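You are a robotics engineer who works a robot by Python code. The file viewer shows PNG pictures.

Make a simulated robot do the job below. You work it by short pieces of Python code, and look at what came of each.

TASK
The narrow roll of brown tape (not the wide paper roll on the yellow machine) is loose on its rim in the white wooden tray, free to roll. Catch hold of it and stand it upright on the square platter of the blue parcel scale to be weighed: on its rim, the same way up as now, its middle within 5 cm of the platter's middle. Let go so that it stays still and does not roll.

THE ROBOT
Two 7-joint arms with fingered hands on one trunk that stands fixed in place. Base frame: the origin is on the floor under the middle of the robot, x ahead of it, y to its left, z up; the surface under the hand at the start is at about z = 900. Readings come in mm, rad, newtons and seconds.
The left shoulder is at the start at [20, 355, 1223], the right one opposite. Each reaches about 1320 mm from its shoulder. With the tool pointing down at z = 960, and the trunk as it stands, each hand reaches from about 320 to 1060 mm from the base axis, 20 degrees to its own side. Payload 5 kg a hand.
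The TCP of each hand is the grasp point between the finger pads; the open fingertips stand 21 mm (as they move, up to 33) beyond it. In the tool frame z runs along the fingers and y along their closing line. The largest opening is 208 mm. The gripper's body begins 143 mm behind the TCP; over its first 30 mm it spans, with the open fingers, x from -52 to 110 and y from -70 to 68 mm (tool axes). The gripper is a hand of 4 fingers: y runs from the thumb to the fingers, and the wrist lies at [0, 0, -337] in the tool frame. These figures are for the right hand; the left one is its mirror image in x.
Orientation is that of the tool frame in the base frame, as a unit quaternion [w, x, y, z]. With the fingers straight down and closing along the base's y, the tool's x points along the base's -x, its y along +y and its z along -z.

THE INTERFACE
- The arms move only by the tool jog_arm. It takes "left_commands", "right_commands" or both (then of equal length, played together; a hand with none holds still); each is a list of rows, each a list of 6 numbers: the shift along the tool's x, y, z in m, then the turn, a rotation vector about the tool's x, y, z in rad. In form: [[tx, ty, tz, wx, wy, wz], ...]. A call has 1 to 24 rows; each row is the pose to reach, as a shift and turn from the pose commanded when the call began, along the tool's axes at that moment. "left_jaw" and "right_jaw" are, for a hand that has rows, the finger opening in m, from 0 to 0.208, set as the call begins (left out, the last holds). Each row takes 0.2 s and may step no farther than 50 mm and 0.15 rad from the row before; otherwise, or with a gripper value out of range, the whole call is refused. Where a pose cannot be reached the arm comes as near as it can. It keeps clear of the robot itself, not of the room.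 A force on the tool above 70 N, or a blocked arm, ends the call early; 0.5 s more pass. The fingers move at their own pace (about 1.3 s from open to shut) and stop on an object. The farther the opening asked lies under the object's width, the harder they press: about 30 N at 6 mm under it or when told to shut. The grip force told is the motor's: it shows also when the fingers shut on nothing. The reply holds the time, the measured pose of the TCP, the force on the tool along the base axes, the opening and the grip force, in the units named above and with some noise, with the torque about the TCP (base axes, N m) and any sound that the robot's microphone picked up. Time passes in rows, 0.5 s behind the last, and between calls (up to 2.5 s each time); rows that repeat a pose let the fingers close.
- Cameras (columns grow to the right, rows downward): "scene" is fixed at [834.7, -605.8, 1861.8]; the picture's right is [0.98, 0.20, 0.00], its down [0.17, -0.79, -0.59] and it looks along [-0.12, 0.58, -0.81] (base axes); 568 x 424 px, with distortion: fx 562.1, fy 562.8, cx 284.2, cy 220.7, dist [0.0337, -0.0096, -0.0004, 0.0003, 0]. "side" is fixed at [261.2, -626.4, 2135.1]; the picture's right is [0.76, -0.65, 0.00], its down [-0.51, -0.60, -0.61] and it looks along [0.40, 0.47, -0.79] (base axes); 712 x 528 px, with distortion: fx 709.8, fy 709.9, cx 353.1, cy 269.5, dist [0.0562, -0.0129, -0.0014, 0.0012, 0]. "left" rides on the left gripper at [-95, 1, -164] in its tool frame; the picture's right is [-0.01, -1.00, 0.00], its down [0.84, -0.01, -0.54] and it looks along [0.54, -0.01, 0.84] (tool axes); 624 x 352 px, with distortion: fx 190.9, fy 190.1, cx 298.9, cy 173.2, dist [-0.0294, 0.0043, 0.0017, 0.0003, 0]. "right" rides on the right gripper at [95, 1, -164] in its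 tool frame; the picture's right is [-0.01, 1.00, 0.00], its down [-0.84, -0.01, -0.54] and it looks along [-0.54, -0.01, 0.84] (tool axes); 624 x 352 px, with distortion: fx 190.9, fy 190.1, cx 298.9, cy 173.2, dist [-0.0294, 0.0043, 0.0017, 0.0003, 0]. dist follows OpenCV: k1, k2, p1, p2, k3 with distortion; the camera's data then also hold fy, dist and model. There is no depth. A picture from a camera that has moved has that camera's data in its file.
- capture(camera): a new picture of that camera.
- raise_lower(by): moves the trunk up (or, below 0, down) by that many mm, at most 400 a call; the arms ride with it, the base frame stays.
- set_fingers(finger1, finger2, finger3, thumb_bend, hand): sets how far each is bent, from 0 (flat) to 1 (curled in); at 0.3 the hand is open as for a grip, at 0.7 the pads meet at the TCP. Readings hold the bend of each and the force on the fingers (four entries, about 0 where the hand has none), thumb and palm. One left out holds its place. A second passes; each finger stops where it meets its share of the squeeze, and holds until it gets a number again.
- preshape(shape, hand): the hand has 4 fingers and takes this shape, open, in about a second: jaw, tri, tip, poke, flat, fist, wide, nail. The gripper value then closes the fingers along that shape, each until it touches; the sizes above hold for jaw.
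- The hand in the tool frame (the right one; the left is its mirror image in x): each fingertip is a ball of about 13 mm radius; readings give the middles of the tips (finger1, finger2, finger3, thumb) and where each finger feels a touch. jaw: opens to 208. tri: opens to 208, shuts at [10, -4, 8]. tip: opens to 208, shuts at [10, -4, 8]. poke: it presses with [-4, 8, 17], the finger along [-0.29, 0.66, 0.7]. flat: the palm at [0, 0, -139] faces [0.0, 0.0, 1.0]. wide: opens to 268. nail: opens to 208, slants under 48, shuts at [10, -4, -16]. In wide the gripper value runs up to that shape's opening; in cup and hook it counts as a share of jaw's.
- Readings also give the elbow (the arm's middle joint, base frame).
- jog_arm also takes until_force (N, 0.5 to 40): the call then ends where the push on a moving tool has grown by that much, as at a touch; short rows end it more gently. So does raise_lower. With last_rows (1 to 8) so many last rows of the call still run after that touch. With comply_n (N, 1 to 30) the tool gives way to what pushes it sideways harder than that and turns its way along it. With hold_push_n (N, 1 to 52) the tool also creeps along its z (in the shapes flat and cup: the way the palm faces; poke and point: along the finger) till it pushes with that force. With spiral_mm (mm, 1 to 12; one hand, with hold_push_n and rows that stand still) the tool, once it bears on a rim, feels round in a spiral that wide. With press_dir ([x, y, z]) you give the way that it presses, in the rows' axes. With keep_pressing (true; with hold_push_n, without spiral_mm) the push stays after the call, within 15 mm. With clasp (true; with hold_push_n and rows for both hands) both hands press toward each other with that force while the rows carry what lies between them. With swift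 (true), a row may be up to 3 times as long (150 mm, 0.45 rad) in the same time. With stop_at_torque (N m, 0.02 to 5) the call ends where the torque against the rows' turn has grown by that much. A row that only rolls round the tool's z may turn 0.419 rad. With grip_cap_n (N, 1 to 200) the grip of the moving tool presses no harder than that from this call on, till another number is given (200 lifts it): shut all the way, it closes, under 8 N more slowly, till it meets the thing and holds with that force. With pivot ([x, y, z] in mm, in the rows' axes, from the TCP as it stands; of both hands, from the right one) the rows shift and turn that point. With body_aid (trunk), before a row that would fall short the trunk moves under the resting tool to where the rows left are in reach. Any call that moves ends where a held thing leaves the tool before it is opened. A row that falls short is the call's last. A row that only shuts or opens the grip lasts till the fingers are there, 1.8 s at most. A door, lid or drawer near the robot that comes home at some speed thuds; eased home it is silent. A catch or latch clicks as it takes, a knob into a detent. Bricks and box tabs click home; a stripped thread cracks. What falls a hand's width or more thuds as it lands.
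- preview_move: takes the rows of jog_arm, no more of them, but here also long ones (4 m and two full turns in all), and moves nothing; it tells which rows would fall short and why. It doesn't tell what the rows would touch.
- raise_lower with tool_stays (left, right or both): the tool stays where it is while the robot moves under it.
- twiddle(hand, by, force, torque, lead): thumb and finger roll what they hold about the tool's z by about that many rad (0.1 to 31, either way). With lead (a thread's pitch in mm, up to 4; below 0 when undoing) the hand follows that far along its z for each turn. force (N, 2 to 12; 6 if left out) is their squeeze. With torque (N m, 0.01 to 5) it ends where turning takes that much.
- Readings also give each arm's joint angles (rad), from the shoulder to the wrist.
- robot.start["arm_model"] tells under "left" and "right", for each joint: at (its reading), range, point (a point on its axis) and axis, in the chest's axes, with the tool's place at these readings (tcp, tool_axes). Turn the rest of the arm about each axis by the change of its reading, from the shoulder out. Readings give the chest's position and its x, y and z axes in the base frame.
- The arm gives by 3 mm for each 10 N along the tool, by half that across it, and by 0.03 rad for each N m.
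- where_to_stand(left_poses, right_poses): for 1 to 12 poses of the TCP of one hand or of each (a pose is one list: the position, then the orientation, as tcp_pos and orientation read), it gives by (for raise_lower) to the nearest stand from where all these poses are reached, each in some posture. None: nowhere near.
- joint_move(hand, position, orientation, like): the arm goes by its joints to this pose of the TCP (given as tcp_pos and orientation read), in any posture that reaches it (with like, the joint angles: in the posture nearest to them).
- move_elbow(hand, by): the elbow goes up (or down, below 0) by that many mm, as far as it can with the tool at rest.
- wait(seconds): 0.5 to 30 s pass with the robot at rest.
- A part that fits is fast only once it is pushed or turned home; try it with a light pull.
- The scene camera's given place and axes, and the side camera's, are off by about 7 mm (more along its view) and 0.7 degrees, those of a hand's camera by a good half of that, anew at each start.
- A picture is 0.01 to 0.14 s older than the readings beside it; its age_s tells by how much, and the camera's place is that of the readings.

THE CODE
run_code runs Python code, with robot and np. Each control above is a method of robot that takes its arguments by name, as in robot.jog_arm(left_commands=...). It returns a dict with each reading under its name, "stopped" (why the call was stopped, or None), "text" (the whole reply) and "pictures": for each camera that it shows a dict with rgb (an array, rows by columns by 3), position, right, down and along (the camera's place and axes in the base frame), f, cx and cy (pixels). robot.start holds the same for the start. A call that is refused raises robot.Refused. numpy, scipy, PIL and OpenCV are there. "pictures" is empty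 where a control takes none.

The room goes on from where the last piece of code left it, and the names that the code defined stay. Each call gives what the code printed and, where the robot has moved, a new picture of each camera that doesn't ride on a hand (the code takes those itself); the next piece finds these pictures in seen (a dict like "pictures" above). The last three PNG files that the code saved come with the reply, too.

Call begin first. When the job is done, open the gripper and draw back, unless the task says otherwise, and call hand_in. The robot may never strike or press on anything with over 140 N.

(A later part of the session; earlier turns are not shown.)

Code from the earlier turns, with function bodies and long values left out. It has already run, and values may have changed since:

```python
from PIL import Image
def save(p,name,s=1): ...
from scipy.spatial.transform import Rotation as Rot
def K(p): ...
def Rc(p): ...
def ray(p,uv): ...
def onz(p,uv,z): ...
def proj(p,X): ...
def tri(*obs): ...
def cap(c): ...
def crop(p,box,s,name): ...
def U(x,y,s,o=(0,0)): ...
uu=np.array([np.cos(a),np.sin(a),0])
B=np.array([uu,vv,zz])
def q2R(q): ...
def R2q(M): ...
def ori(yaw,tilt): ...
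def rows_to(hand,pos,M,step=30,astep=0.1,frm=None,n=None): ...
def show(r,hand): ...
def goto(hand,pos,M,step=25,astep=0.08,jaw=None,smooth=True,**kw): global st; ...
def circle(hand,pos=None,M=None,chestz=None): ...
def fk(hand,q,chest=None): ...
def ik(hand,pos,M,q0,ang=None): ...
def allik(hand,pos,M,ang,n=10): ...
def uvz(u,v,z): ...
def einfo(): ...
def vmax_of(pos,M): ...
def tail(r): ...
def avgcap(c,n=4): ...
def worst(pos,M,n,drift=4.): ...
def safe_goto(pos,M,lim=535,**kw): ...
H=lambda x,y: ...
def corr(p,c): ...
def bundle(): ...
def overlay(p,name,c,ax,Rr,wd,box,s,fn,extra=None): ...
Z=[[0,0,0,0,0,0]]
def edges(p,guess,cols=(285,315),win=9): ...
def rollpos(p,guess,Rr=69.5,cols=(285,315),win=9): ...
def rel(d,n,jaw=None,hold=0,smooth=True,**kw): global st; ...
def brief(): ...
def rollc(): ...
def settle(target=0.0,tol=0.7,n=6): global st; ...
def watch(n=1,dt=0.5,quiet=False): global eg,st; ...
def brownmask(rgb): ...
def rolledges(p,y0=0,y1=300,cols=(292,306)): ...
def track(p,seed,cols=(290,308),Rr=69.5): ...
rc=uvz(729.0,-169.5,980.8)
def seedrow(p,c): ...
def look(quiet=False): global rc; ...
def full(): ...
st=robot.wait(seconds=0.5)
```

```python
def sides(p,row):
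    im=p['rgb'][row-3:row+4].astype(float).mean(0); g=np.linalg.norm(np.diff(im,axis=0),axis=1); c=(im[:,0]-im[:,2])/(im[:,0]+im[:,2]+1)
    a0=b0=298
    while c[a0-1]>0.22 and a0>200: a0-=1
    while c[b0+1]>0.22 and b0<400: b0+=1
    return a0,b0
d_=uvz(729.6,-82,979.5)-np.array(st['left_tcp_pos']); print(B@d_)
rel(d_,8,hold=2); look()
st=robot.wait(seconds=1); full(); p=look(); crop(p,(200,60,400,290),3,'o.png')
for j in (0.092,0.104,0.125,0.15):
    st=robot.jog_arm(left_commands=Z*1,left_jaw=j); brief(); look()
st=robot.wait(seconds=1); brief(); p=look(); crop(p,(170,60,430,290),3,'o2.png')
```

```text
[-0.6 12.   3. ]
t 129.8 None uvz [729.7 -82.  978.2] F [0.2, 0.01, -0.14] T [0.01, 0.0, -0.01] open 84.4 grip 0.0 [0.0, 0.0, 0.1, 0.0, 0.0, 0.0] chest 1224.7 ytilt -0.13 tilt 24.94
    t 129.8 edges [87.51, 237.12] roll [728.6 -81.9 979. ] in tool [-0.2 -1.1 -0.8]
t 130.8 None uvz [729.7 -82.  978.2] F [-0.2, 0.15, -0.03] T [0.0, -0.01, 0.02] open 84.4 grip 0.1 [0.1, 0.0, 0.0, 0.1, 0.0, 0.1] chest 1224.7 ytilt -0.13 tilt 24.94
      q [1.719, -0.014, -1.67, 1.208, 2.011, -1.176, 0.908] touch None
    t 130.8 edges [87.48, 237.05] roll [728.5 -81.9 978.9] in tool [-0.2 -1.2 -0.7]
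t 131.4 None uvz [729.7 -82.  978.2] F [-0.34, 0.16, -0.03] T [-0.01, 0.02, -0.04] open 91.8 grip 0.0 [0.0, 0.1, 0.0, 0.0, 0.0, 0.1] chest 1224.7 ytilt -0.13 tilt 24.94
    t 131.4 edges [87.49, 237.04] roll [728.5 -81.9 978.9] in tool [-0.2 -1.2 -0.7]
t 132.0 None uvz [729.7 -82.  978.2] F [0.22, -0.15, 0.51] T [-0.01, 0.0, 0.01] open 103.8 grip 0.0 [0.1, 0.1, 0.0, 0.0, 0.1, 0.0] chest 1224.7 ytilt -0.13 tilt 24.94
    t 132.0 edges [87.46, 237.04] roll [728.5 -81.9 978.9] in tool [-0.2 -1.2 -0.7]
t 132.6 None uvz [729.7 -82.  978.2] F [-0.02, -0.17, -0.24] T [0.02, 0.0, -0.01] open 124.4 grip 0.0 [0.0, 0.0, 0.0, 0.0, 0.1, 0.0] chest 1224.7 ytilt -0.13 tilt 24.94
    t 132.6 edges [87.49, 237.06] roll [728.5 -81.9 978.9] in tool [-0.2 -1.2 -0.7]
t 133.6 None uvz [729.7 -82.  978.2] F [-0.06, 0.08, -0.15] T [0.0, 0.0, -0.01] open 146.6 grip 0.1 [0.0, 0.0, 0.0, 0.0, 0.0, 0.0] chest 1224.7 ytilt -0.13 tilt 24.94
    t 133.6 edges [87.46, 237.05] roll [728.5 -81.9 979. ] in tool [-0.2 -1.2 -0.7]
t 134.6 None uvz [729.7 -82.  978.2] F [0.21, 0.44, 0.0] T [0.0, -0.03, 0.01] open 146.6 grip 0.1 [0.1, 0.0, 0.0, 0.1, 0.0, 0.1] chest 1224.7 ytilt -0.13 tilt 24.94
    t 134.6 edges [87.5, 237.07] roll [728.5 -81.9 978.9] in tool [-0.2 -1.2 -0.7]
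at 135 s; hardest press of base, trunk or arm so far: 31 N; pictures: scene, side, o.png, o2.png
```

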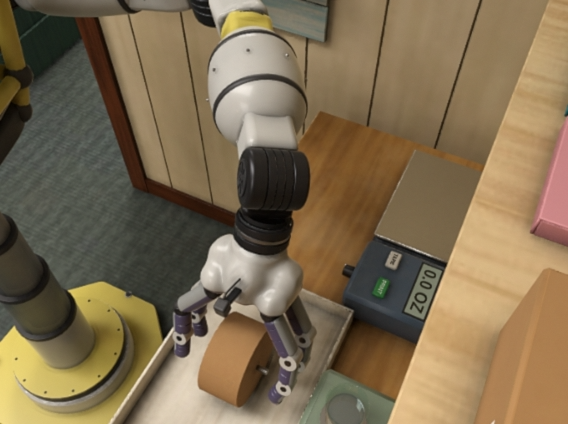

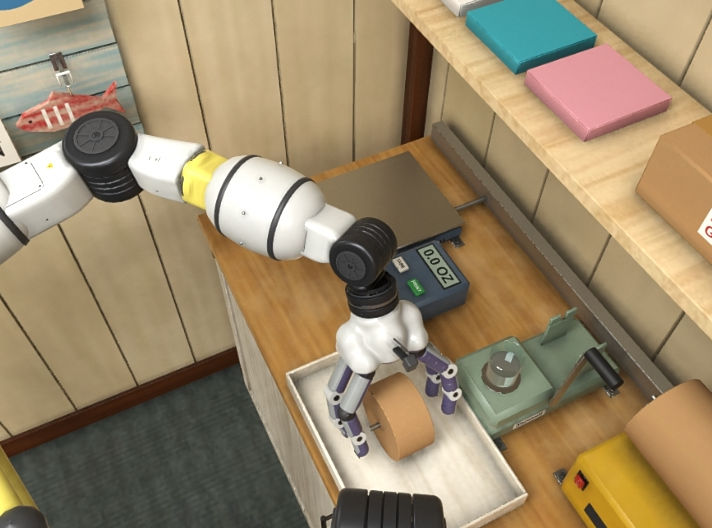

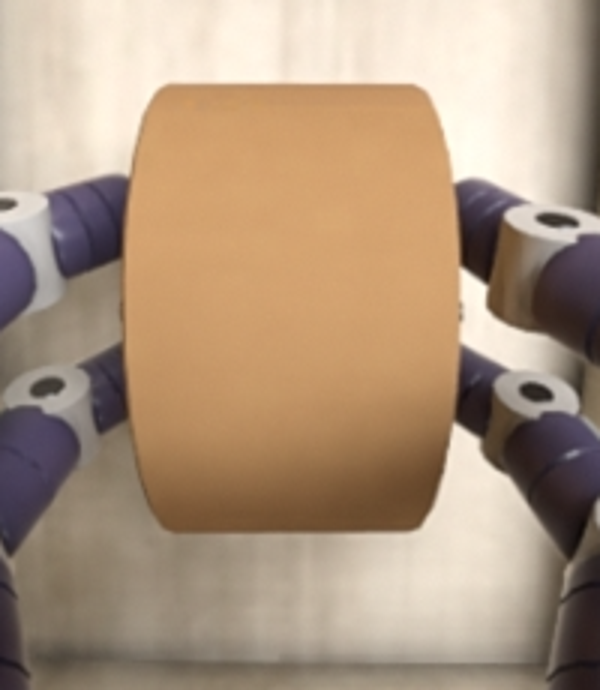

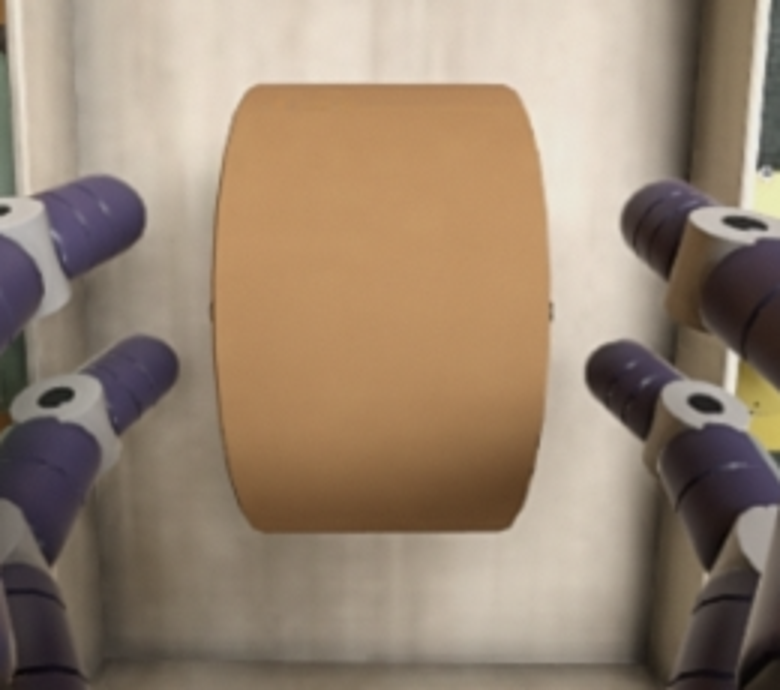

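```python
for j in (0.125,0.108,0.097,0.089,0.082):
    st=robot.jog_arm(left_commands=Z*1,left_jaw=j); brief(); look()
st=robot.jog_arm(left_commands=Z*2,left_jaw=0.06); full(); look()
st=robot.wait(seconds=1); full(); look()
```

```text
t 135.7 None uvz [729.7 -82.  978.2] F [0.09, 0.01, -0.09] T [0.01, 0.01, 0.0] open 124.8 grip 0.1 [0.1, 0.1, 0.1, 0.0, 0.0, 0.1] chest 1224.7 ytilt -0.13 tilt 24.94
    t 135.7 edges [87.43, 237.04] roll [728.5 -81.9 978.9] in tool [-0.2 -1.2 -0.6]
t 137.1 None uvz [729.7 -82.  978.2] F [-0.14, 0.18, -0.02] T [0.01, 0.0, 0.0] open 106.8 grip 0.0 [0.0, 0.1, 0.1, 0.0, 0.0, 0.0] chest 1224.7 ytilt -0.13 tilt 24.94
    t 137.1 edges [87.46, 237.05] roll [728.5 -81.9 979. ] in tool [-0.2 -1.2 -0.7]
t 138.0 None uvz [729.7 -82.  978.2] F [-0.11, -0.3, -0.16] T [-0.02, -0.02, -0.03] open 94.4 grip 0.0 [0.0, 0.0, 0.0, 0.0, 0.0, 0.1] chest 1224.7 ytilt -0.13 tilt 24.94
    t 138.0 edges [87.42, 237.06] roll [728.5 -81.9 978.9] in tool [-0.2 -1.2 -0.7]
t 139.0 None uvz [729.7 -82.  978.2] F [0.17, 0.32, 0.25] T [-0.01, -0.04, 0.0] open 88.4 grip 0.1 [0.0, 0.0, 0.0, 0.0, 0.0, 0.0] chest 1224.7 ytilt -0.13 tilt 24.94
    t 139.0 edges [87.52, 237.06] roll [728.5 -81.9 978.9] in tool [-0.2 -1.2 -0.7]
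t 139.9 None uvz [729.7 -82.1 978.1] F [0.23, 0.16, -0.03] T [0.01, 0.03, -0.01] open 81.2 grip 0.0 [0.0, 0.1, 0.0, 0.0, 0.0, 0.0] chest 1224.7 ytilt -0.13 tilt 24.94
    t 139.9 edges [87.56, 237.26] roll [728.5 -81.9 979. ] in tool [-0.2 -1.2 -0.9]
t 141.7 None uvz [729.7 -80.6 976.7] F [-0.26, -0.61, 0.18] T [-0.02, -0.01, 0.01] open 66.4 grip 29.9 [25.8, 26.1, 25.6, 0.0, 26.6, 0.0] chest 1224.7 ytilt -0.13 tilt 24.94
      q [1.719, -0.012, -1.67, 1.208, 2.009, -1.178, 0.908] touch [[-29.4, 37.6, 7.7], [29.2, 36.0, 7.5], [30.4, -35.6, 8.4], [-29.2, -34.9, 8.3]]
    t 141.7 edges [87.6, 237.77] roll [729.3 -80.8 978.7] in tool [-1.  -0.4 -1.7]
t 142.7 None uvz [729.7 -80.7 976.8] F [-0.5, -0.33, -0.04] T [-0.01, -0.01, 0.01] open 66.4 grip 30.2 [25.8, 26.1, 25.7, 0.0, 26.6, 0.0] chest 1224.7 ytilt -0.13 tilt 24.94
      q [1.719, -0.014, -1.672, 1.208, 2.009, -1.178, 0.908] touch [[-29.9, 36.2, 8.1], [29.2, 36.7, 8.0], [30.5, -36.2, 8.4], [-30.1, -35.5, 7.7]]
    t 142.7 edges [87.62, 237.78] roll [729.3 -80.8 978.6] in tool [-0.9 -0.4 -1.6]
at 143 s; hardest press of base, trunk or arm so far: 31 N; pictures: scene, side
```

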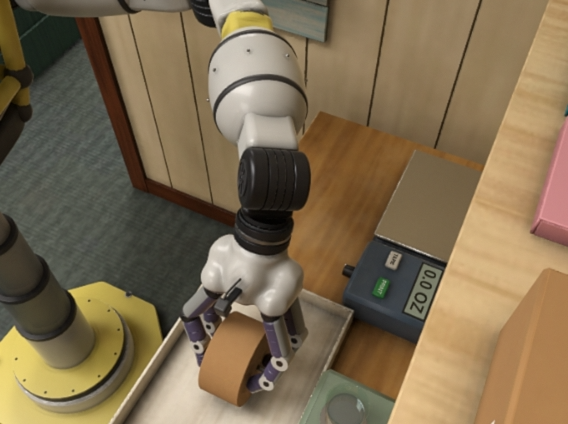

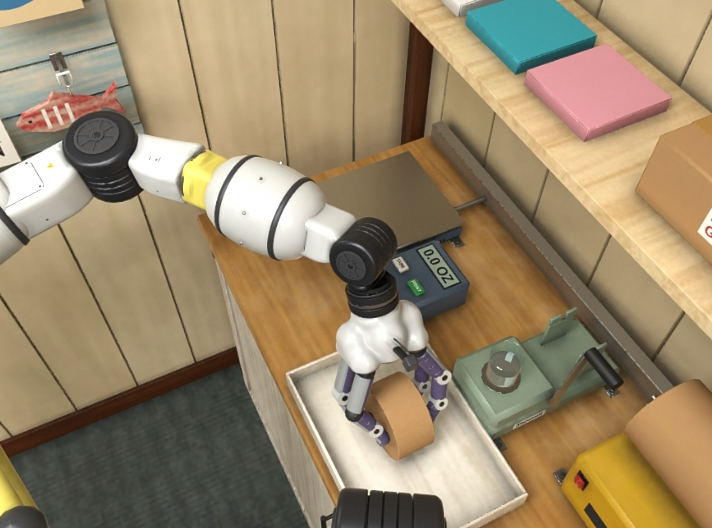

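```python
st=robot.jog_arm(left_commands=Z*1,left_jaw=0.082); full(); look()
for i in range(4):
    st=robot.wait(seconds=0.5); brief(); look()
```

```text
t 144.4 None uvz [729.5 -81.9 977.9] F [-0.03, -0.05, -1.61] T [0.0, 0.02, 0.01] open 82.7 grip 0.0 [0.0, 0.0, 0.0, 0.0, 0.0, 0.0] chest 1224.7 ytilt -0.13 tilt 24.94
      q [1.719, -0.012, -1.67, 1.211, 2.009, -1.176, 0.909] touch None
    t 144.4 edges [88.35, 237.63] roll [728.  -80.5 978.2] in tool [ 1.1 -1.5 -0.8]
t 144.9 None uvz [729.8 -81.7 978.1] F [-0.11, 0.4, 0.31] T [-0.03, 0.0, 0.0] open 82.7 grip 0.1 [0.1, 0.0, 0.0, 0.1, 0.0, 0.0] chest 1224.7 ytilt -0.13 tilt 24.94
    t 144.9 edges [88.27, 237.39] roll [728.2 -80.4 978.3] in tool [ 1.  -1.6 -0.7]
t 145.4 None uvz [729.8 -81.7 978.1] F [0.14, 0.28, 0.12] T [-0.01, -0.01, 0.02] open 82.7 grip 0.0 [0.0, 0.0, 0.0, 0.1, 0.0, 0.0] chest 1224.7 ytilt -0.13 tilt 24.94
    t 145.4 edges [88.07, 237.36] roll [728.2 -80.6 978.4] in tool [ 0.9 -1.6 -0.7]
t 145.9 None uvz [729.8 -81.7 978.1] F [-0.13, -0.12, 0.15] T [0.01, 0.03, 0.02] open 82.7 grip 0.1 [0.1, 0.1, 0.0, 0.0, 0.1, 0.1] chest 1224.7 ytilt -0.13 tilt 24.94
    t 145.9 edges [88.18, 237.4] roll [728.2 -80.5 978.3] in tool [ 1.  -1.6 -0.7]
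t 146.4 None uvz [729.8 -81.7 978.1] F [0.37, 0.55, -0.51] T [0.03, 0.0, 0.03] open 82.7 grip 0.1 [0.1, 0.0, 0.0, 0.0, 0.0, 0.1] chest 1224.7 ytilt -0.13 tilt 24.94
    t 146.4 edges [88.22, 237.39] roll [728.2 -80.5 978.3] in tool [ 1.  -1.6 -0.7]
at 146 s; hardest press of base, trunk or arm so far: 31 N; pictures: scene, side
```

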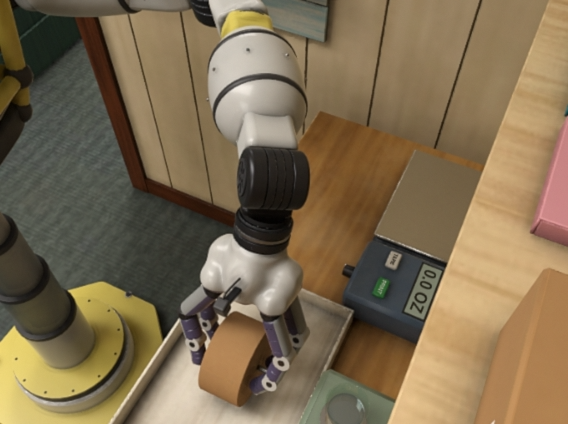

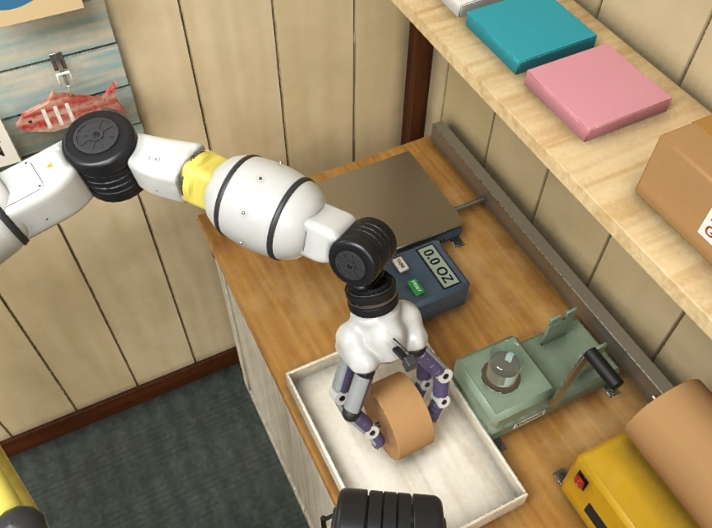

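```python
st=robot.jog_arm(left_commands=Z*2,left_jaw=0.06); full(); look()
G1=dict(st); Mg1=q2R(st['left_orientation']); off=Mg1.T@(rc-np.array(st['left_tcp_pos'])); rcG=rc.copy()
rel([0,0,20],6,hold=1); look()
rel([0,0,110],12,hold=2); tail(st); look(); einfo()
Mp=ori(0,14)
wp=[(uvz(810,90,1110),ori(-60,22)),(uvz(890,280,1105),ori(-10,17)),(uvz(940,370,1065),ori(0,15)),(uvz(968,400,1035),Mp),(uvz(968,400,1018),Mp)]
prev=(np.array(st['left_tcp_pos']),q2R(st['left_orientation']))
for pos,M in wp:
    wv=Rot.from_matrix(prev[1].T@M).as_rotvec()
    print([int(vmax_of(prev[0]+(pos-prev[0])*s,prev[1]@Rot.from_rotvec(wv*s).as_matrix())) for s in np.linspace(0,1,6)],'d %.0f'%circle('left',pos,M)[4],'wrist',B@(pos-337*M[:,2]))
    prev=(pos,M)
```

```text
t 147.6 None uvz [730.1 -81.  978.3] F [0.76, -0.23, 0.02] T [0.03, 0.03, -0.01] open 67.1 grip 29.9 [26.1, 26.3, 26.2, 0.1, 26.2, 0.1] chest 1224.7 ytilt -0.09 tilt 25.11
      q [1.719, -0.014, -1.67, 1.208, 2.009, -1.178, 0.908] touch [[-30.4, 37.4, 8.0], [29.3, 36.3, 8.1], [30.6, -36.3, 7.7], [-29.7, -34.5, 7.0]]
    t 147.6 edges [88.4, 238.19] roll [728.6 -82.2 979.3] in tool [-1.5 -1.5 -0.4]
t 149.1 None uvz [730.1 -81.1 997.9] F [-0.1, 0.5, -8.1] T [-0.01, -0.01, 0.07] open 66.8 grip 29.9 [26.0, 26.4, 26.1, 0.0, 26.3, 0.0] chest 1219.6 ytilt -0.10 tilt 24.86
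    t 149.1 edges [91.56, 233.79] roll [728.9 -82.8 989.8] in tool [ 1.9 -1.2  8. ]
t 152.1 None uvz [ 730.9  -81.5 1108.5] F [0.05, 0.09, -7.75] T [0.01, -0.01, 0.04] open 66.8 grip 29.8 [26.2, 26.4, 26.1, 0.0, 26.4, 0.0] chest 1224.4 ytilt -0.10 tilt 24.86
   | left joints allow a turn about the tool's z of: [3.84, -2.443] | chest position: [0.1, -0.2, 1224.4] | hardest press of base, trunk or arm so far: 31 N | stops so far: 3
    t 152.1 edges [91.57, 233.75] roll [ 729.2  -79.4 1099. ] in tool [ 5.9 -1.7  7.8]
   swivel 81 elbow v 413 vmax 420
[419, 449, 473, 494, 511, 524] d 830 wrist [ 722.6  181.1 1422.5]
[524, 533, 539, 541, 538, 531] d 884 wrist [ 791.7  273.5 1427.3]
[531, 530, 528, 524, 519, 512] d 935 wrist [ 855.3  349.2 1390.5]
[512, 507, 501, 494, 487, 478] d 965 wrist [ 888.8  380.6 1362. ]
[478, 479, 480, 481, 482, 483] d 962 wrist [ 888.8  380.6 1345. ]
at 152 s; hardest press of base, trunk or arm so far: 31 N; pictures: scene, side
```

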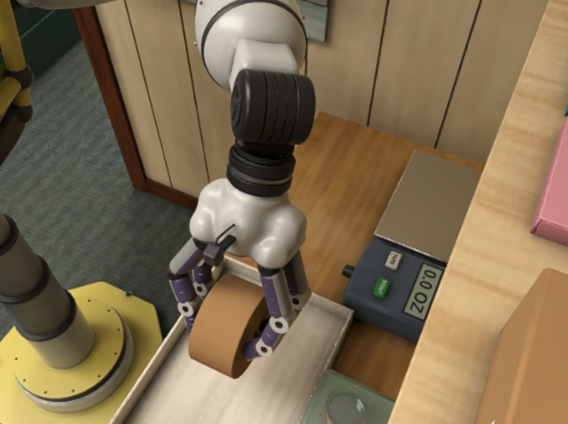

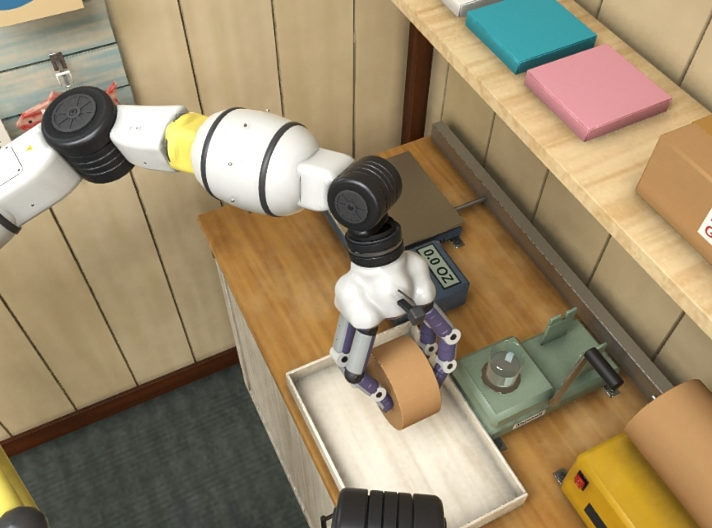

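```python
print(G1['left_fingertips'],G1['left_touch'])
st=robot.wait(seconds=2); full(); print(st['left_fingertips']); p=look(); crop(p,(170,40,430,300),3,'o.png')
c0=np.array(st['left_tcp_pos'])
a2=overlay(cap('scene'),'scene',c0,uu,69.5,70,(160,250,310,400),6,None); a3=overlay(cap('side'),'side',c0,uu,69.5,70,(330,300,480,450),6,None)
Image.fromarray(np.hstack([a2,a3])).save('o2.png')
```

```text
[[-29.1, 45.9, 8.4], [28.8, 45.8, 8.5], [29.9, -44.6, 7.6], [-29.8, -43.9, 7.7]] [[-30.4, 37.4, 8.0], [29.3, 36.3, 8.1], [30.6, -36.3, 7.7], [-29.7, -34.5, 7.0]]
t 154.1 None uvz [ 731.2  -81.5 1108.4] F [0.17, -0.04, -7.8] T [-0.01, 0.03, 0.0] open 66.8 grip 30.7 [26.1, 26.4, 26.1, 0.0, 26.4, 0.0] chest 1224.4 ytilt -0.10 tilt 24.86
      q [1.845, -0.033, -1.587, 1.127, 2.094, -1.319, 0.904] touch [[-30.0, 37.0, 8.1], [29.4, 36.0, 7.8], [29.9, -36.0, 8.2], [-30.2, -33.5, 8.6]]
[[-29.1, 45.9, 8.4], [28.8, 45.8, 8.5], [29.9, -44.6, 7.6], [-30.2, -44.4, 8.6]]
    t 154.1 edges [91.58, 233.76] roll [ 729.5  -79.5 1098.9] in tool [ 5.9 -1.7  7.8]
at 154 s; hardest press of base, trunk or arm so far: 31 N; pictures: scene, side, o.png, o2.png
```

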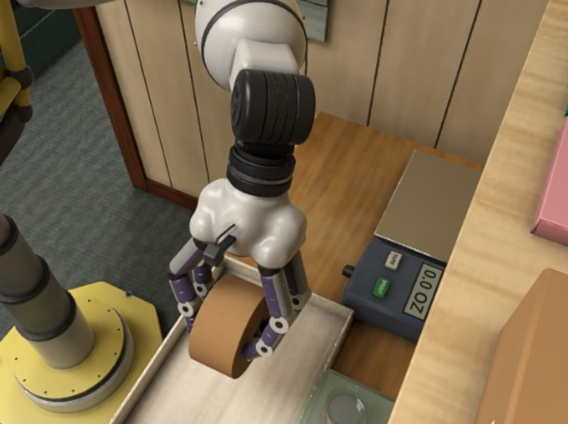

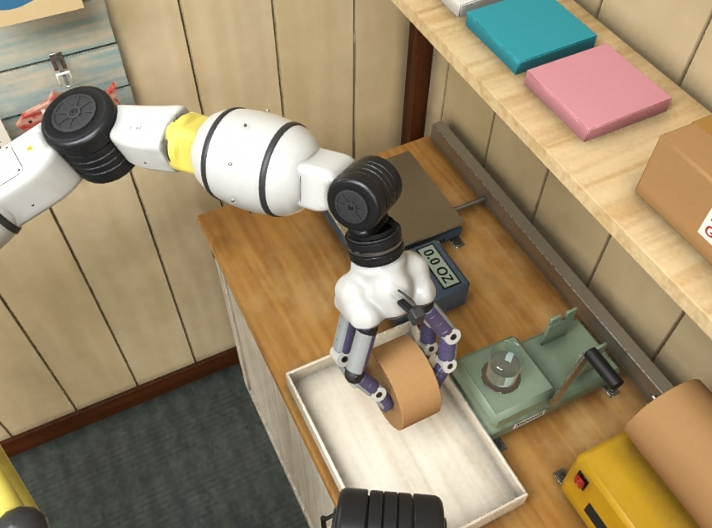

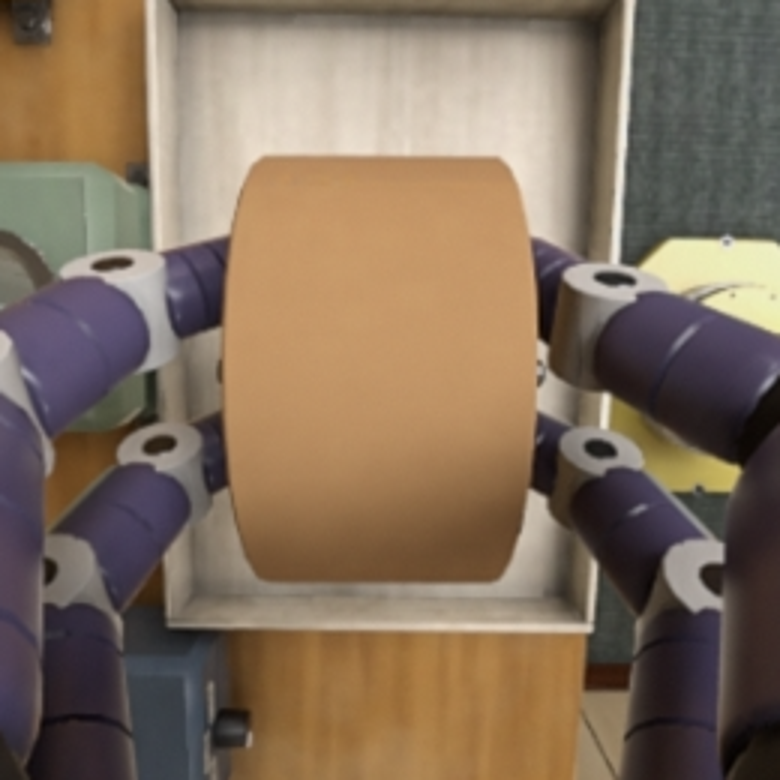

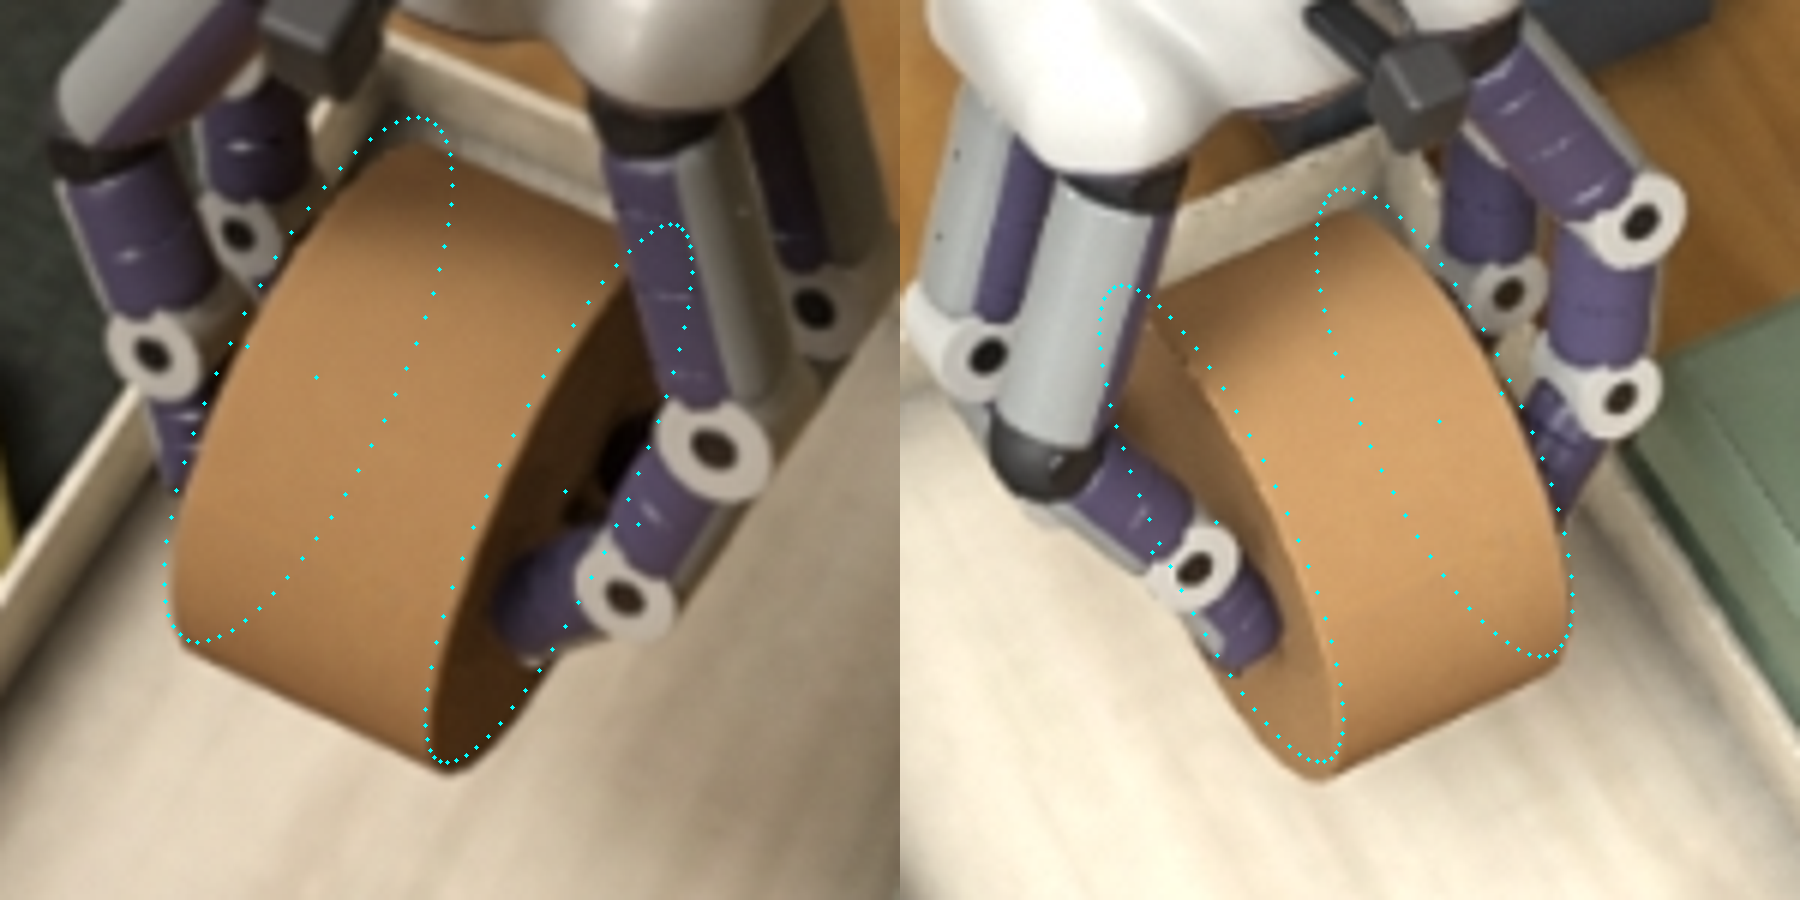

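```python
def inhand():
    p=cap('left'); e=edges(p,(91.6,233.8),(290,308),5); print('    in-hand edges',np.round(e,2).tolist()); return p
safe_goto(uvz(820,70,1120),ori(-60,22),step=18,astep=0.06); brief(); inhand()
safe_goto(uvz(895,240,1120),ori(-8,17),step=18,astep=0.06); brief(); p=inhand(); save(p,'l.png',2)
```

```text
path vmax 500 every row is in reach
left t 159.1 stop None tcp [ 812.2 -128.1 1120.1] uvz [ 819.3   69.3 1120.1] F [-0.4, -0.4, -7.7] T [-0.03, -0.05, 0.0] open 66.8 grip 30.7 elbow uvz [ 386.5  487.5 1414.5] q [1.974, 0.119, -1.772, 1.23, 1.986, -1.182, 1.587]
   | left joints allow a turn about the tool's z of: [4.538, -1.745] | chest position: [0.2, -0.2, 1224.6] | hardest press of base, trunk or arm so far: 31 N | stops so far: 3
   swivel 71 elbow v 487 vmax 503
t 159.1 None uvz [ 819.3   69.3 1120.1] F [-0.4, -0.4, -7.7] T [-0.03, -0.05, 0.0] open 66.8 grip 30.7 [26.1, 26.4, 26.1, 0.1, 26.4, 0.0] chest 1224.6 ytilt 0.24 tilt 22.40
    in-hand edges [87.31, 233.75]
path vmax 512 every row is in reach
left t 164.1 stop None tcp [ 926.1   19.2 1118.5] uvz [ 894.8  239.6 1118.5] F [-0.1, -0.7, -8.2] T [-0.06, -0.06, 0.01] open 66.8 grip 29.8 elbow uvz [ 386.5  458.8 1438.2] q [2.035, 0.065, -1.988, 0.983, 1.981, -1.311, 2.262]
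   | left joints allow a turn about the tool's z of: [5.236, -0.698] | chest position: [-0.2, 0.5, 1222.1] | hardest press of base, trunk or arm so far: 31 N | stops so far: 3
   swivel 58 elbow v 459 vmax 493
t 164.1 None uvz [ 894.8  239.6 1118.5] F [-0.1, -0.7, -8.2] T [-0.06, -0.06, 0.01] open 66.8 grip 29.8 [26.2, 26.4, 26.2, 0.0, 26.4, 0.0] chest 1222.1 ytilt -0.29 tilt 16.51
    in-hand edges [91.17, 233.3]
at 164 s; hardest press of base, trunk or arm so far: 31 N; pictures: scene, side, l.png
```

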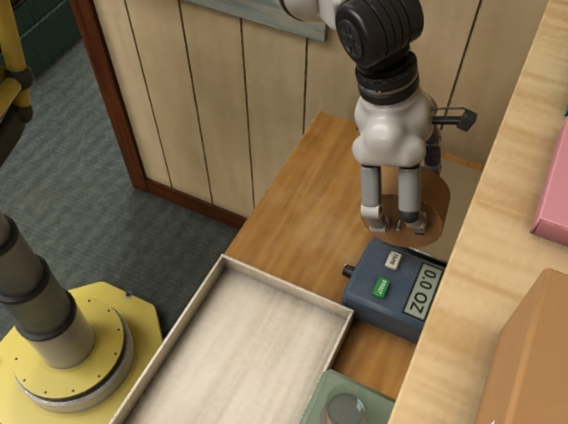

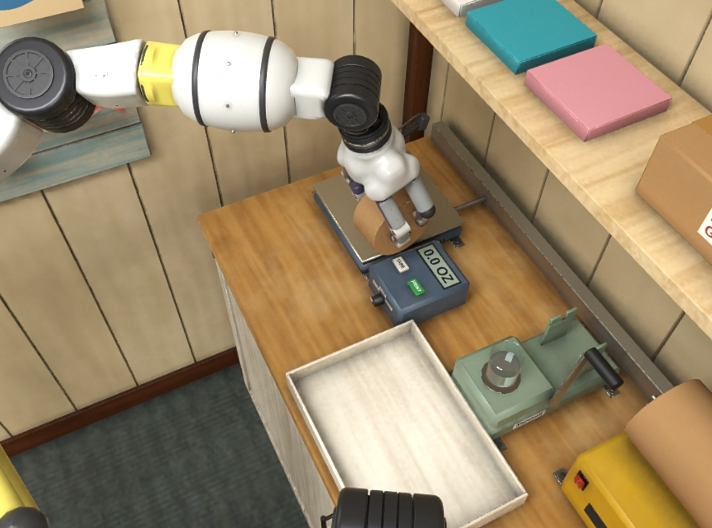

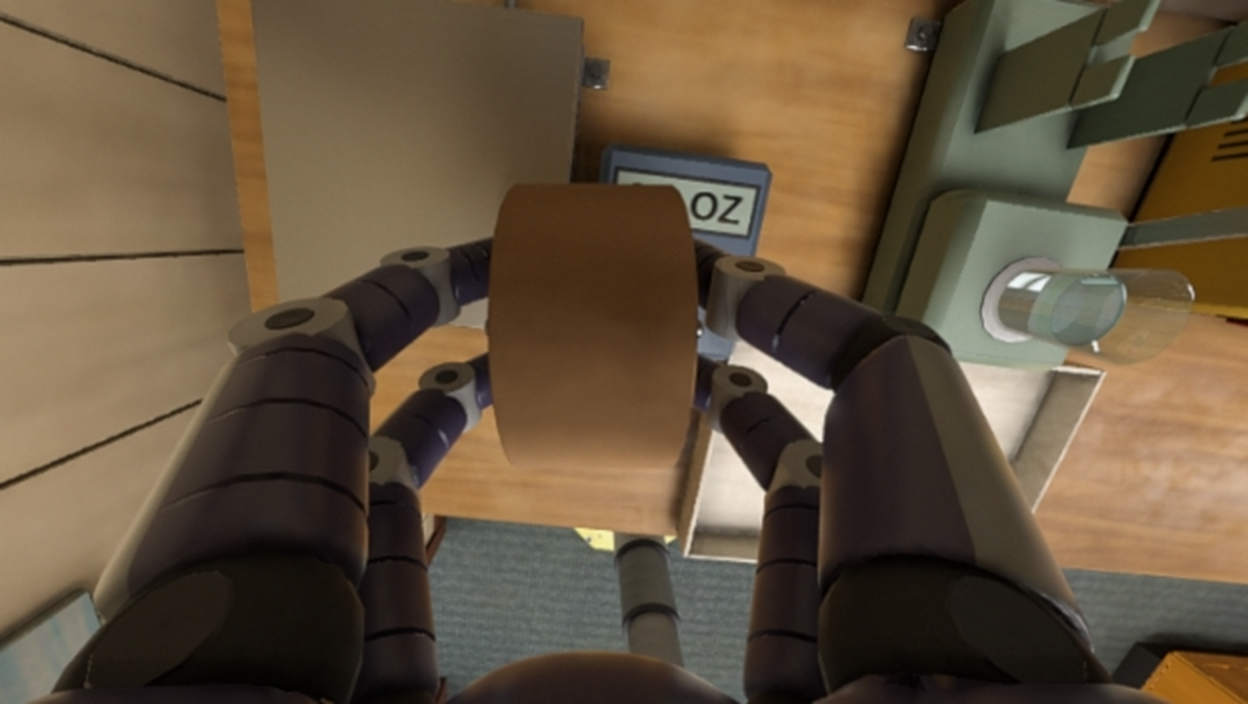

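```python
Mp=ori(-3,15)
safe_goto(uvz(930,335,1105),ori(0,16),step=15,astep=0.05); brief(); inhand()
safe_goto(uvz(950,385,1065),Mp,step=12,astep=0.05); brief(); inhand()
safe_goto(uvz(970,401,1048),Mp,step=8,astep=0.05); 
st=robot.wait(seconds=1); full(); p=inhand(); save(p,'l.png',2)
offc=np.array([5.9,0,7.8])
def rollc(): return np.array(st['left_tcp_pos'])+q2R(st['left_orientation'])@offc
print(B@rollc())
S_=cap('side'); crop(S_,(280,40,500,290),5,'side.png')
```

```text
path vmax 502 every row is in reach
left t 166.5 stop None tcp [ 982.4  105.5 1105.4] uvz [ 928.9  336.8 1105.4] F [-0.7, -0.4, -8.3] T [-0.04, -0.02, 0.03] open 66.8 grip 30.0 elbow uvz [ 391.5  472.4 1413.3] q [1.983, 0.079, -2.03, 0.831, 1.97, -1.344, 2.248]
   | left joints allow a turn about the tool's z of: [5.236, -0.698] | chest position: [1.2, -1.0, 1224.7] | hardest press of base, trunk or arm so far: 31 N | stops so far: 3
   swivel 59 elbow v 472 vmax 504
t 166.5 None uvz [ 928.9  336.8 1105.4] F [-0.7, -0.4, -8.3] T [-0.04, -0.02, 0.03] open 66.8 grip 30.0 [26.2, 26.5, 26.2, 0.0, 26.6, 0.1] chest 1224.7 ytilt 0.41 tilt 16.22
    in-hand edges [91.57, 232.88]
path vmax 509 every row is in reach
left t 168.7 stop None tcp [1014.5  146.1 1065. ] uvz [ 950.4  383.9 1065. ] F [-0.2, -0.3, -8.1] T [0.02, -0.05, 0.03] open 66.8 grip 30.1 elbow uvz [ 406.3  479.8 1376.6] q [1.904, 0.089, -2.021, 0.712, 1.972, -1.335, 2.082]
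   | left joints allow a turn about the tool's z of: [5.061, -0.873] | chest position: [1.1, -0.8, 1224.2] | hardest press of base, trunk or arm so far: 31 N | stops so far: 3
   swivel 61 elbow v 480 vmax 507
t 168.7 None uvz [ 950.4  383.9 1065. ] F [-0.2, -0.3, -8.1] T [0.02, -0.05, 0.03] open 66.8 grip 30.1 [26.2, 26.4, 26.2, 0.0, 26.4, 0.1] chest 1224.2 ytilt -0.10 tilt 14.95
    in-hand edges [91.44, 230.39]
path vmax 507 every row is in reach
left t 170.6 stop None tcp [1038.1  158.8 1050.3] uvz [ 970.3  401.8 1050.3] F [0.5, 0.6, -7.1] T [-0.1, 0.04, -0.05] open 66.8 grip 30.0 elbow uvz [ 415.4  459.7 1346.5] q [1.848, 0.047, -2.005, 0.571, 1.963, -1.349, 1.991]
   | left joints allow a turn about the tool's z of: [4.887, -1.047] | chest position: [1.2, -1.0, 1224.2] | hardest press of base, trunk or arm so far: 31 N | stops so far: 3
   swivel 64 elbow v 460 vmax 486
t 171.6 None uvz [ 970.1  401.9 1050.2] F [-0.09, 0.53, -7.81] T [-0.01, -0.03, -0.02] open 66.8 grip 30.4 [26.2, 26.4, 26.2, 0.0, 26.4, 0.1] chest 1224.2 ytilt 0.09 tilt 15.06
      q [1.848, 0.049, -2.004, 0.571, 1.963, -1.347, 1.991] touch [[-30.8, 36.2, 8.4], [29.4, 36.8, 9.0], [30.0, -35.8, 8.1], [-29.9, -35.2, 8.8]]
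    in-hand edges [91.35, 232.31]
[ 966.5  401.3 1041.1]
at 172 s; hardest press of base, trunk or arm so far: 31 N; pictures: scene, side, l.png, side.png
```

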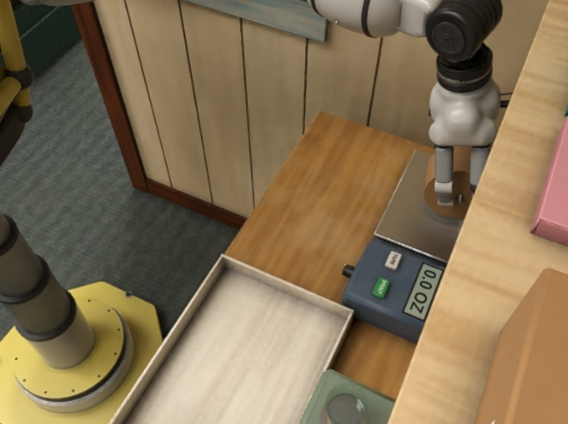

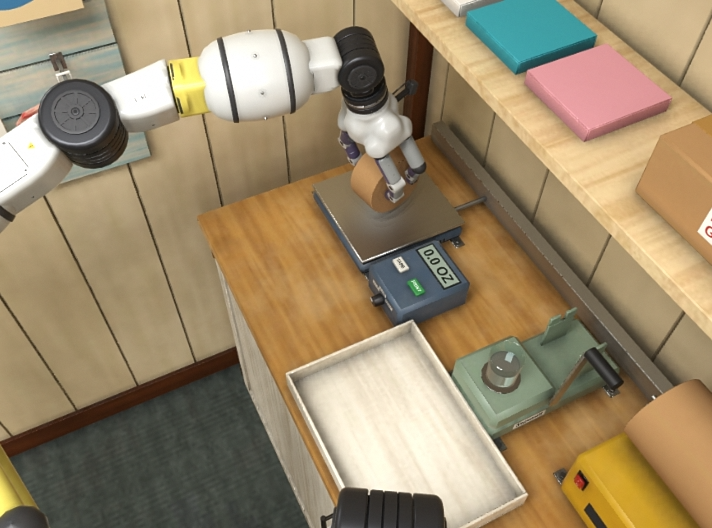

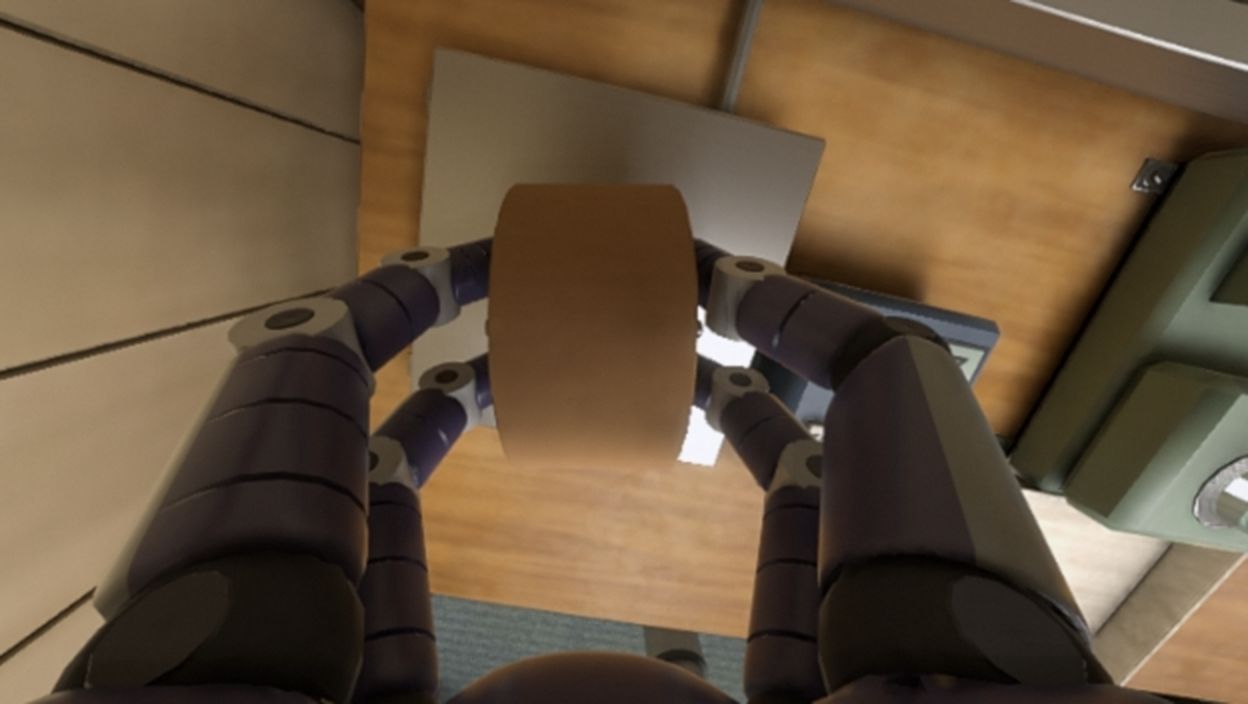

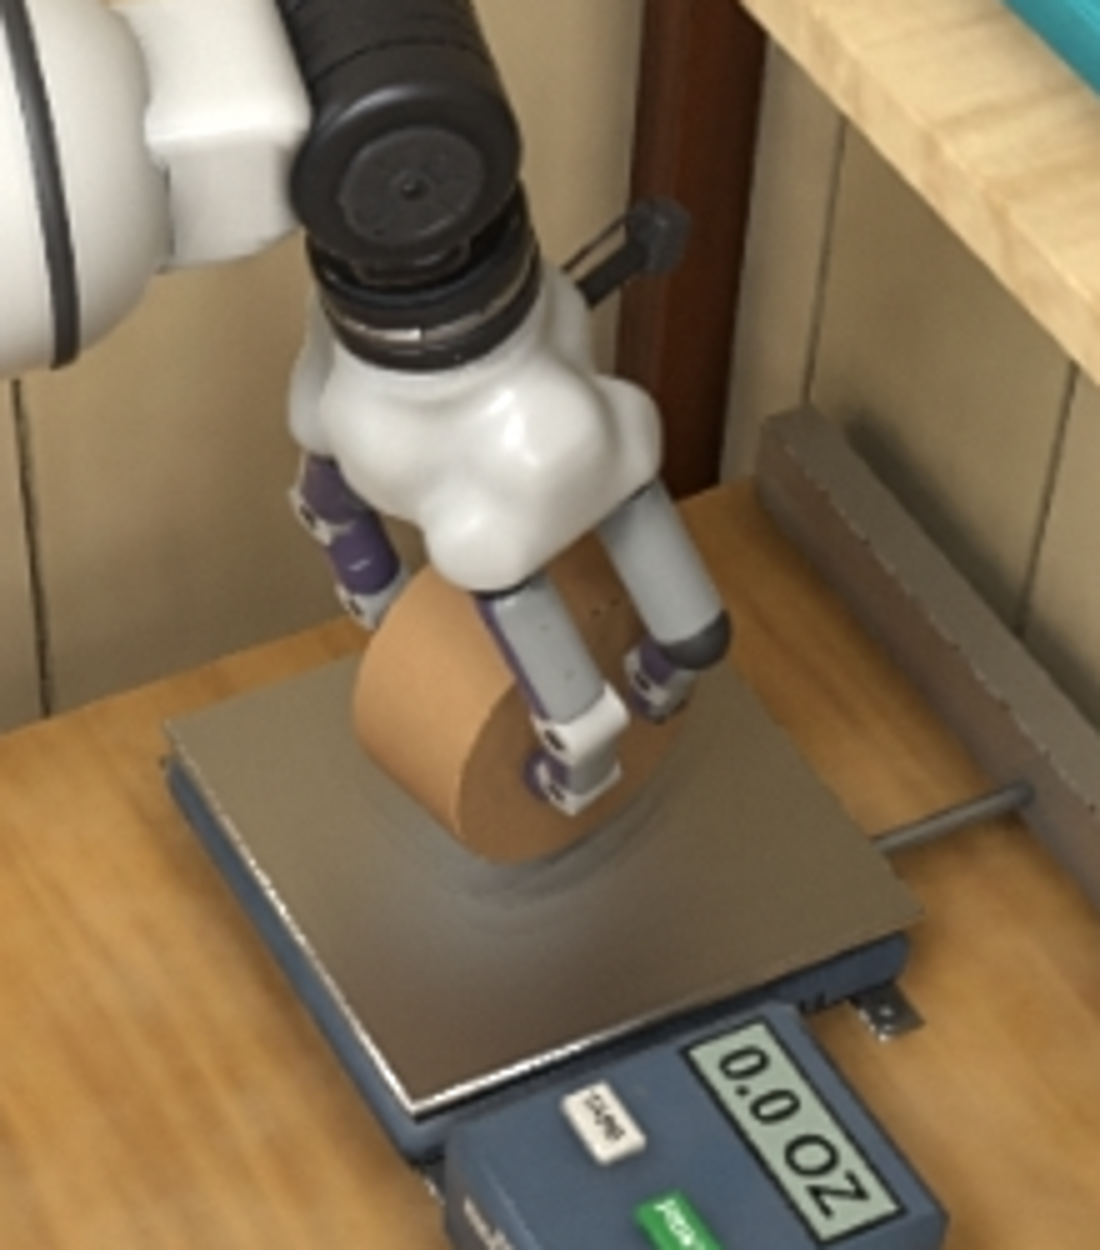

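```python
rel(uvz(2,0,-10),6,hold=3)
for k in range(12):
    if st['left_mean force'][2]>-6.3: break
    rel([0,0,-1.7],2,hold=4)
print(B@rollc())
settle(target=-0.3,tol=0.6,n=8); tail(st)
p=inhand()
S_=cap('side'); crop(S_,(300,120,500,320),5,'side.png')
```

```text
t 173.4 None uvz [ 970.8  401.8 1039.2] F [0.07, -0.01, -8.15] T [0.02, -0.01, -0.01] open 66.8 grip 30.0 [26.2, 26.3, 26.3, 0.0, 26.5, 0.1] chest 1224.2 ytilt 0.09 tilt 15.06
t 174.7 None uvz [ 970.6  401.1 1037.3] F [0.15, -0.06, -7.94] T [0.01, -0.04, -0.04] open 66.8 grip 30.1 [26.2, 26.3, 26.1, 0.0, 26.5, 0.0] chest 1224.2 ytilt 0.09 tilt 15.06
t 176.0 None uvz [ 970.2  402.3 1034. ] F [0.13, 0.01, -7.92] T [-0.02, 0.01, 0.03] open 66.8 grip 29.7 [26.2, 26.4, 26.3, 0.0, 26.5, 0.1] chest 1224.2 ytilt 0.09 tilt 15.06
t 177.3 None uvz [ 972.9  402.  1033.9] F [0.35, 0.34, -6.59] T [0.02, -0.05, 0.03] open 66.8 grip 29.6 [26.3, 26.7, 26.0, 0.1, 26.4, 0.0] chest 1224.2 ytilt 0.10 tilt 15.17
t 178.6 None uvz [ 972.2  400.1 1034.3] F [0.53, 1.05, -3.88] T [-0.01, -0.08, 0.02] open 66.8 grip 30.1 [26.6, 26.8, 26.2, 0.1, 26.5, 0.0] chest 1222.5 ytilt 0.08 tilt 15.17
[ 968.6  399.4 1025.2]
t 179.1 None uvz [ 972.2  400.1 1034.3] F [0.2, 1.0, -3.59] T [-0.01, -0.05, 0.01] open 66.8 grip 29.9 [26.8, 27.0, 26.2, 0.1, 26.3, 0.1] chest 1222.5 ytilt 0.08 tilt 15.17
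t 180.0 None uvz [ 972.3  400.1 1033.8] F [-0.22, 0.27, -1.75] T [0.0, -0.02, 0.0] open 67.0 grip 29.4 [26.6, 26.8, 26.2, 0.1, 26.5, 0.0] chest 1222.5 ytilt 0.09 tilt 15.06
t 180.5 None uvz [ 972.3  400.1 1033.8] F [-0.39, 0.34, -1.28] T [-0.01, 0.01, 0.01] open 67.0 grip 30.1 [26.6, 26.8, 26.4, 0.0, 26.7, 0.0] chest 1222.5 ytilt 0.10 tilt 15.17
t 181.4 None uvz [ 971.8  400.1 1033.9] F [1.44, -1.68, -1.96] T [0.03, -0.14, -0.01] open 67.0 grip 29.9 [26.2, 26.3, 26.7, 0.1, 27.3, 0.1] chest 1222.5 ytilt -0.03 tilt 15.18
t 181.9 None uvz [ 971.8  400.1 1033.9] F [0.69, -1.67, -2.67] T [0.01, -0.11, -0.04] open 67.0 grip 29.9 [26.2, 26.3, 26.7, 0.1, 27.3, 0.0] chest 1222.5 ytilt -0.03 tilt 15.18
t 182.8 None uvz [ 971.1  401.6 1032.8] F [1.25, -2.19, -1.4] T [-0.03, -0.21, -0.02] open 67.0 grip 30.2 [26.2, 26.3, 26.8, 0.0, 27.5, 0.1] chest 1222.5 ytilt 0.09 tilt 15.29
t 183.3 None uvz [ 971.1  401.6 1032.7] F [1.55, -1.88, -0.88] T [-0.02, -0.22, -0.04] open 67.0 grip 30.2 [26.2, 26.4, 26.7, 0.1, 27.4, 0.0] chest 1222.5 ytilt 0.10 tilt 15.40
   | chest position: [-0.3, 0.1, 1222.5] | hardest press of base, trunk or arm so far: 31 N | stops so far: 3
    in-hand edges [91.12, 235.83]
at 183 s; hardest press of base, trunk or arm so far: 31 N; pictures: scene, side, side.png
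```

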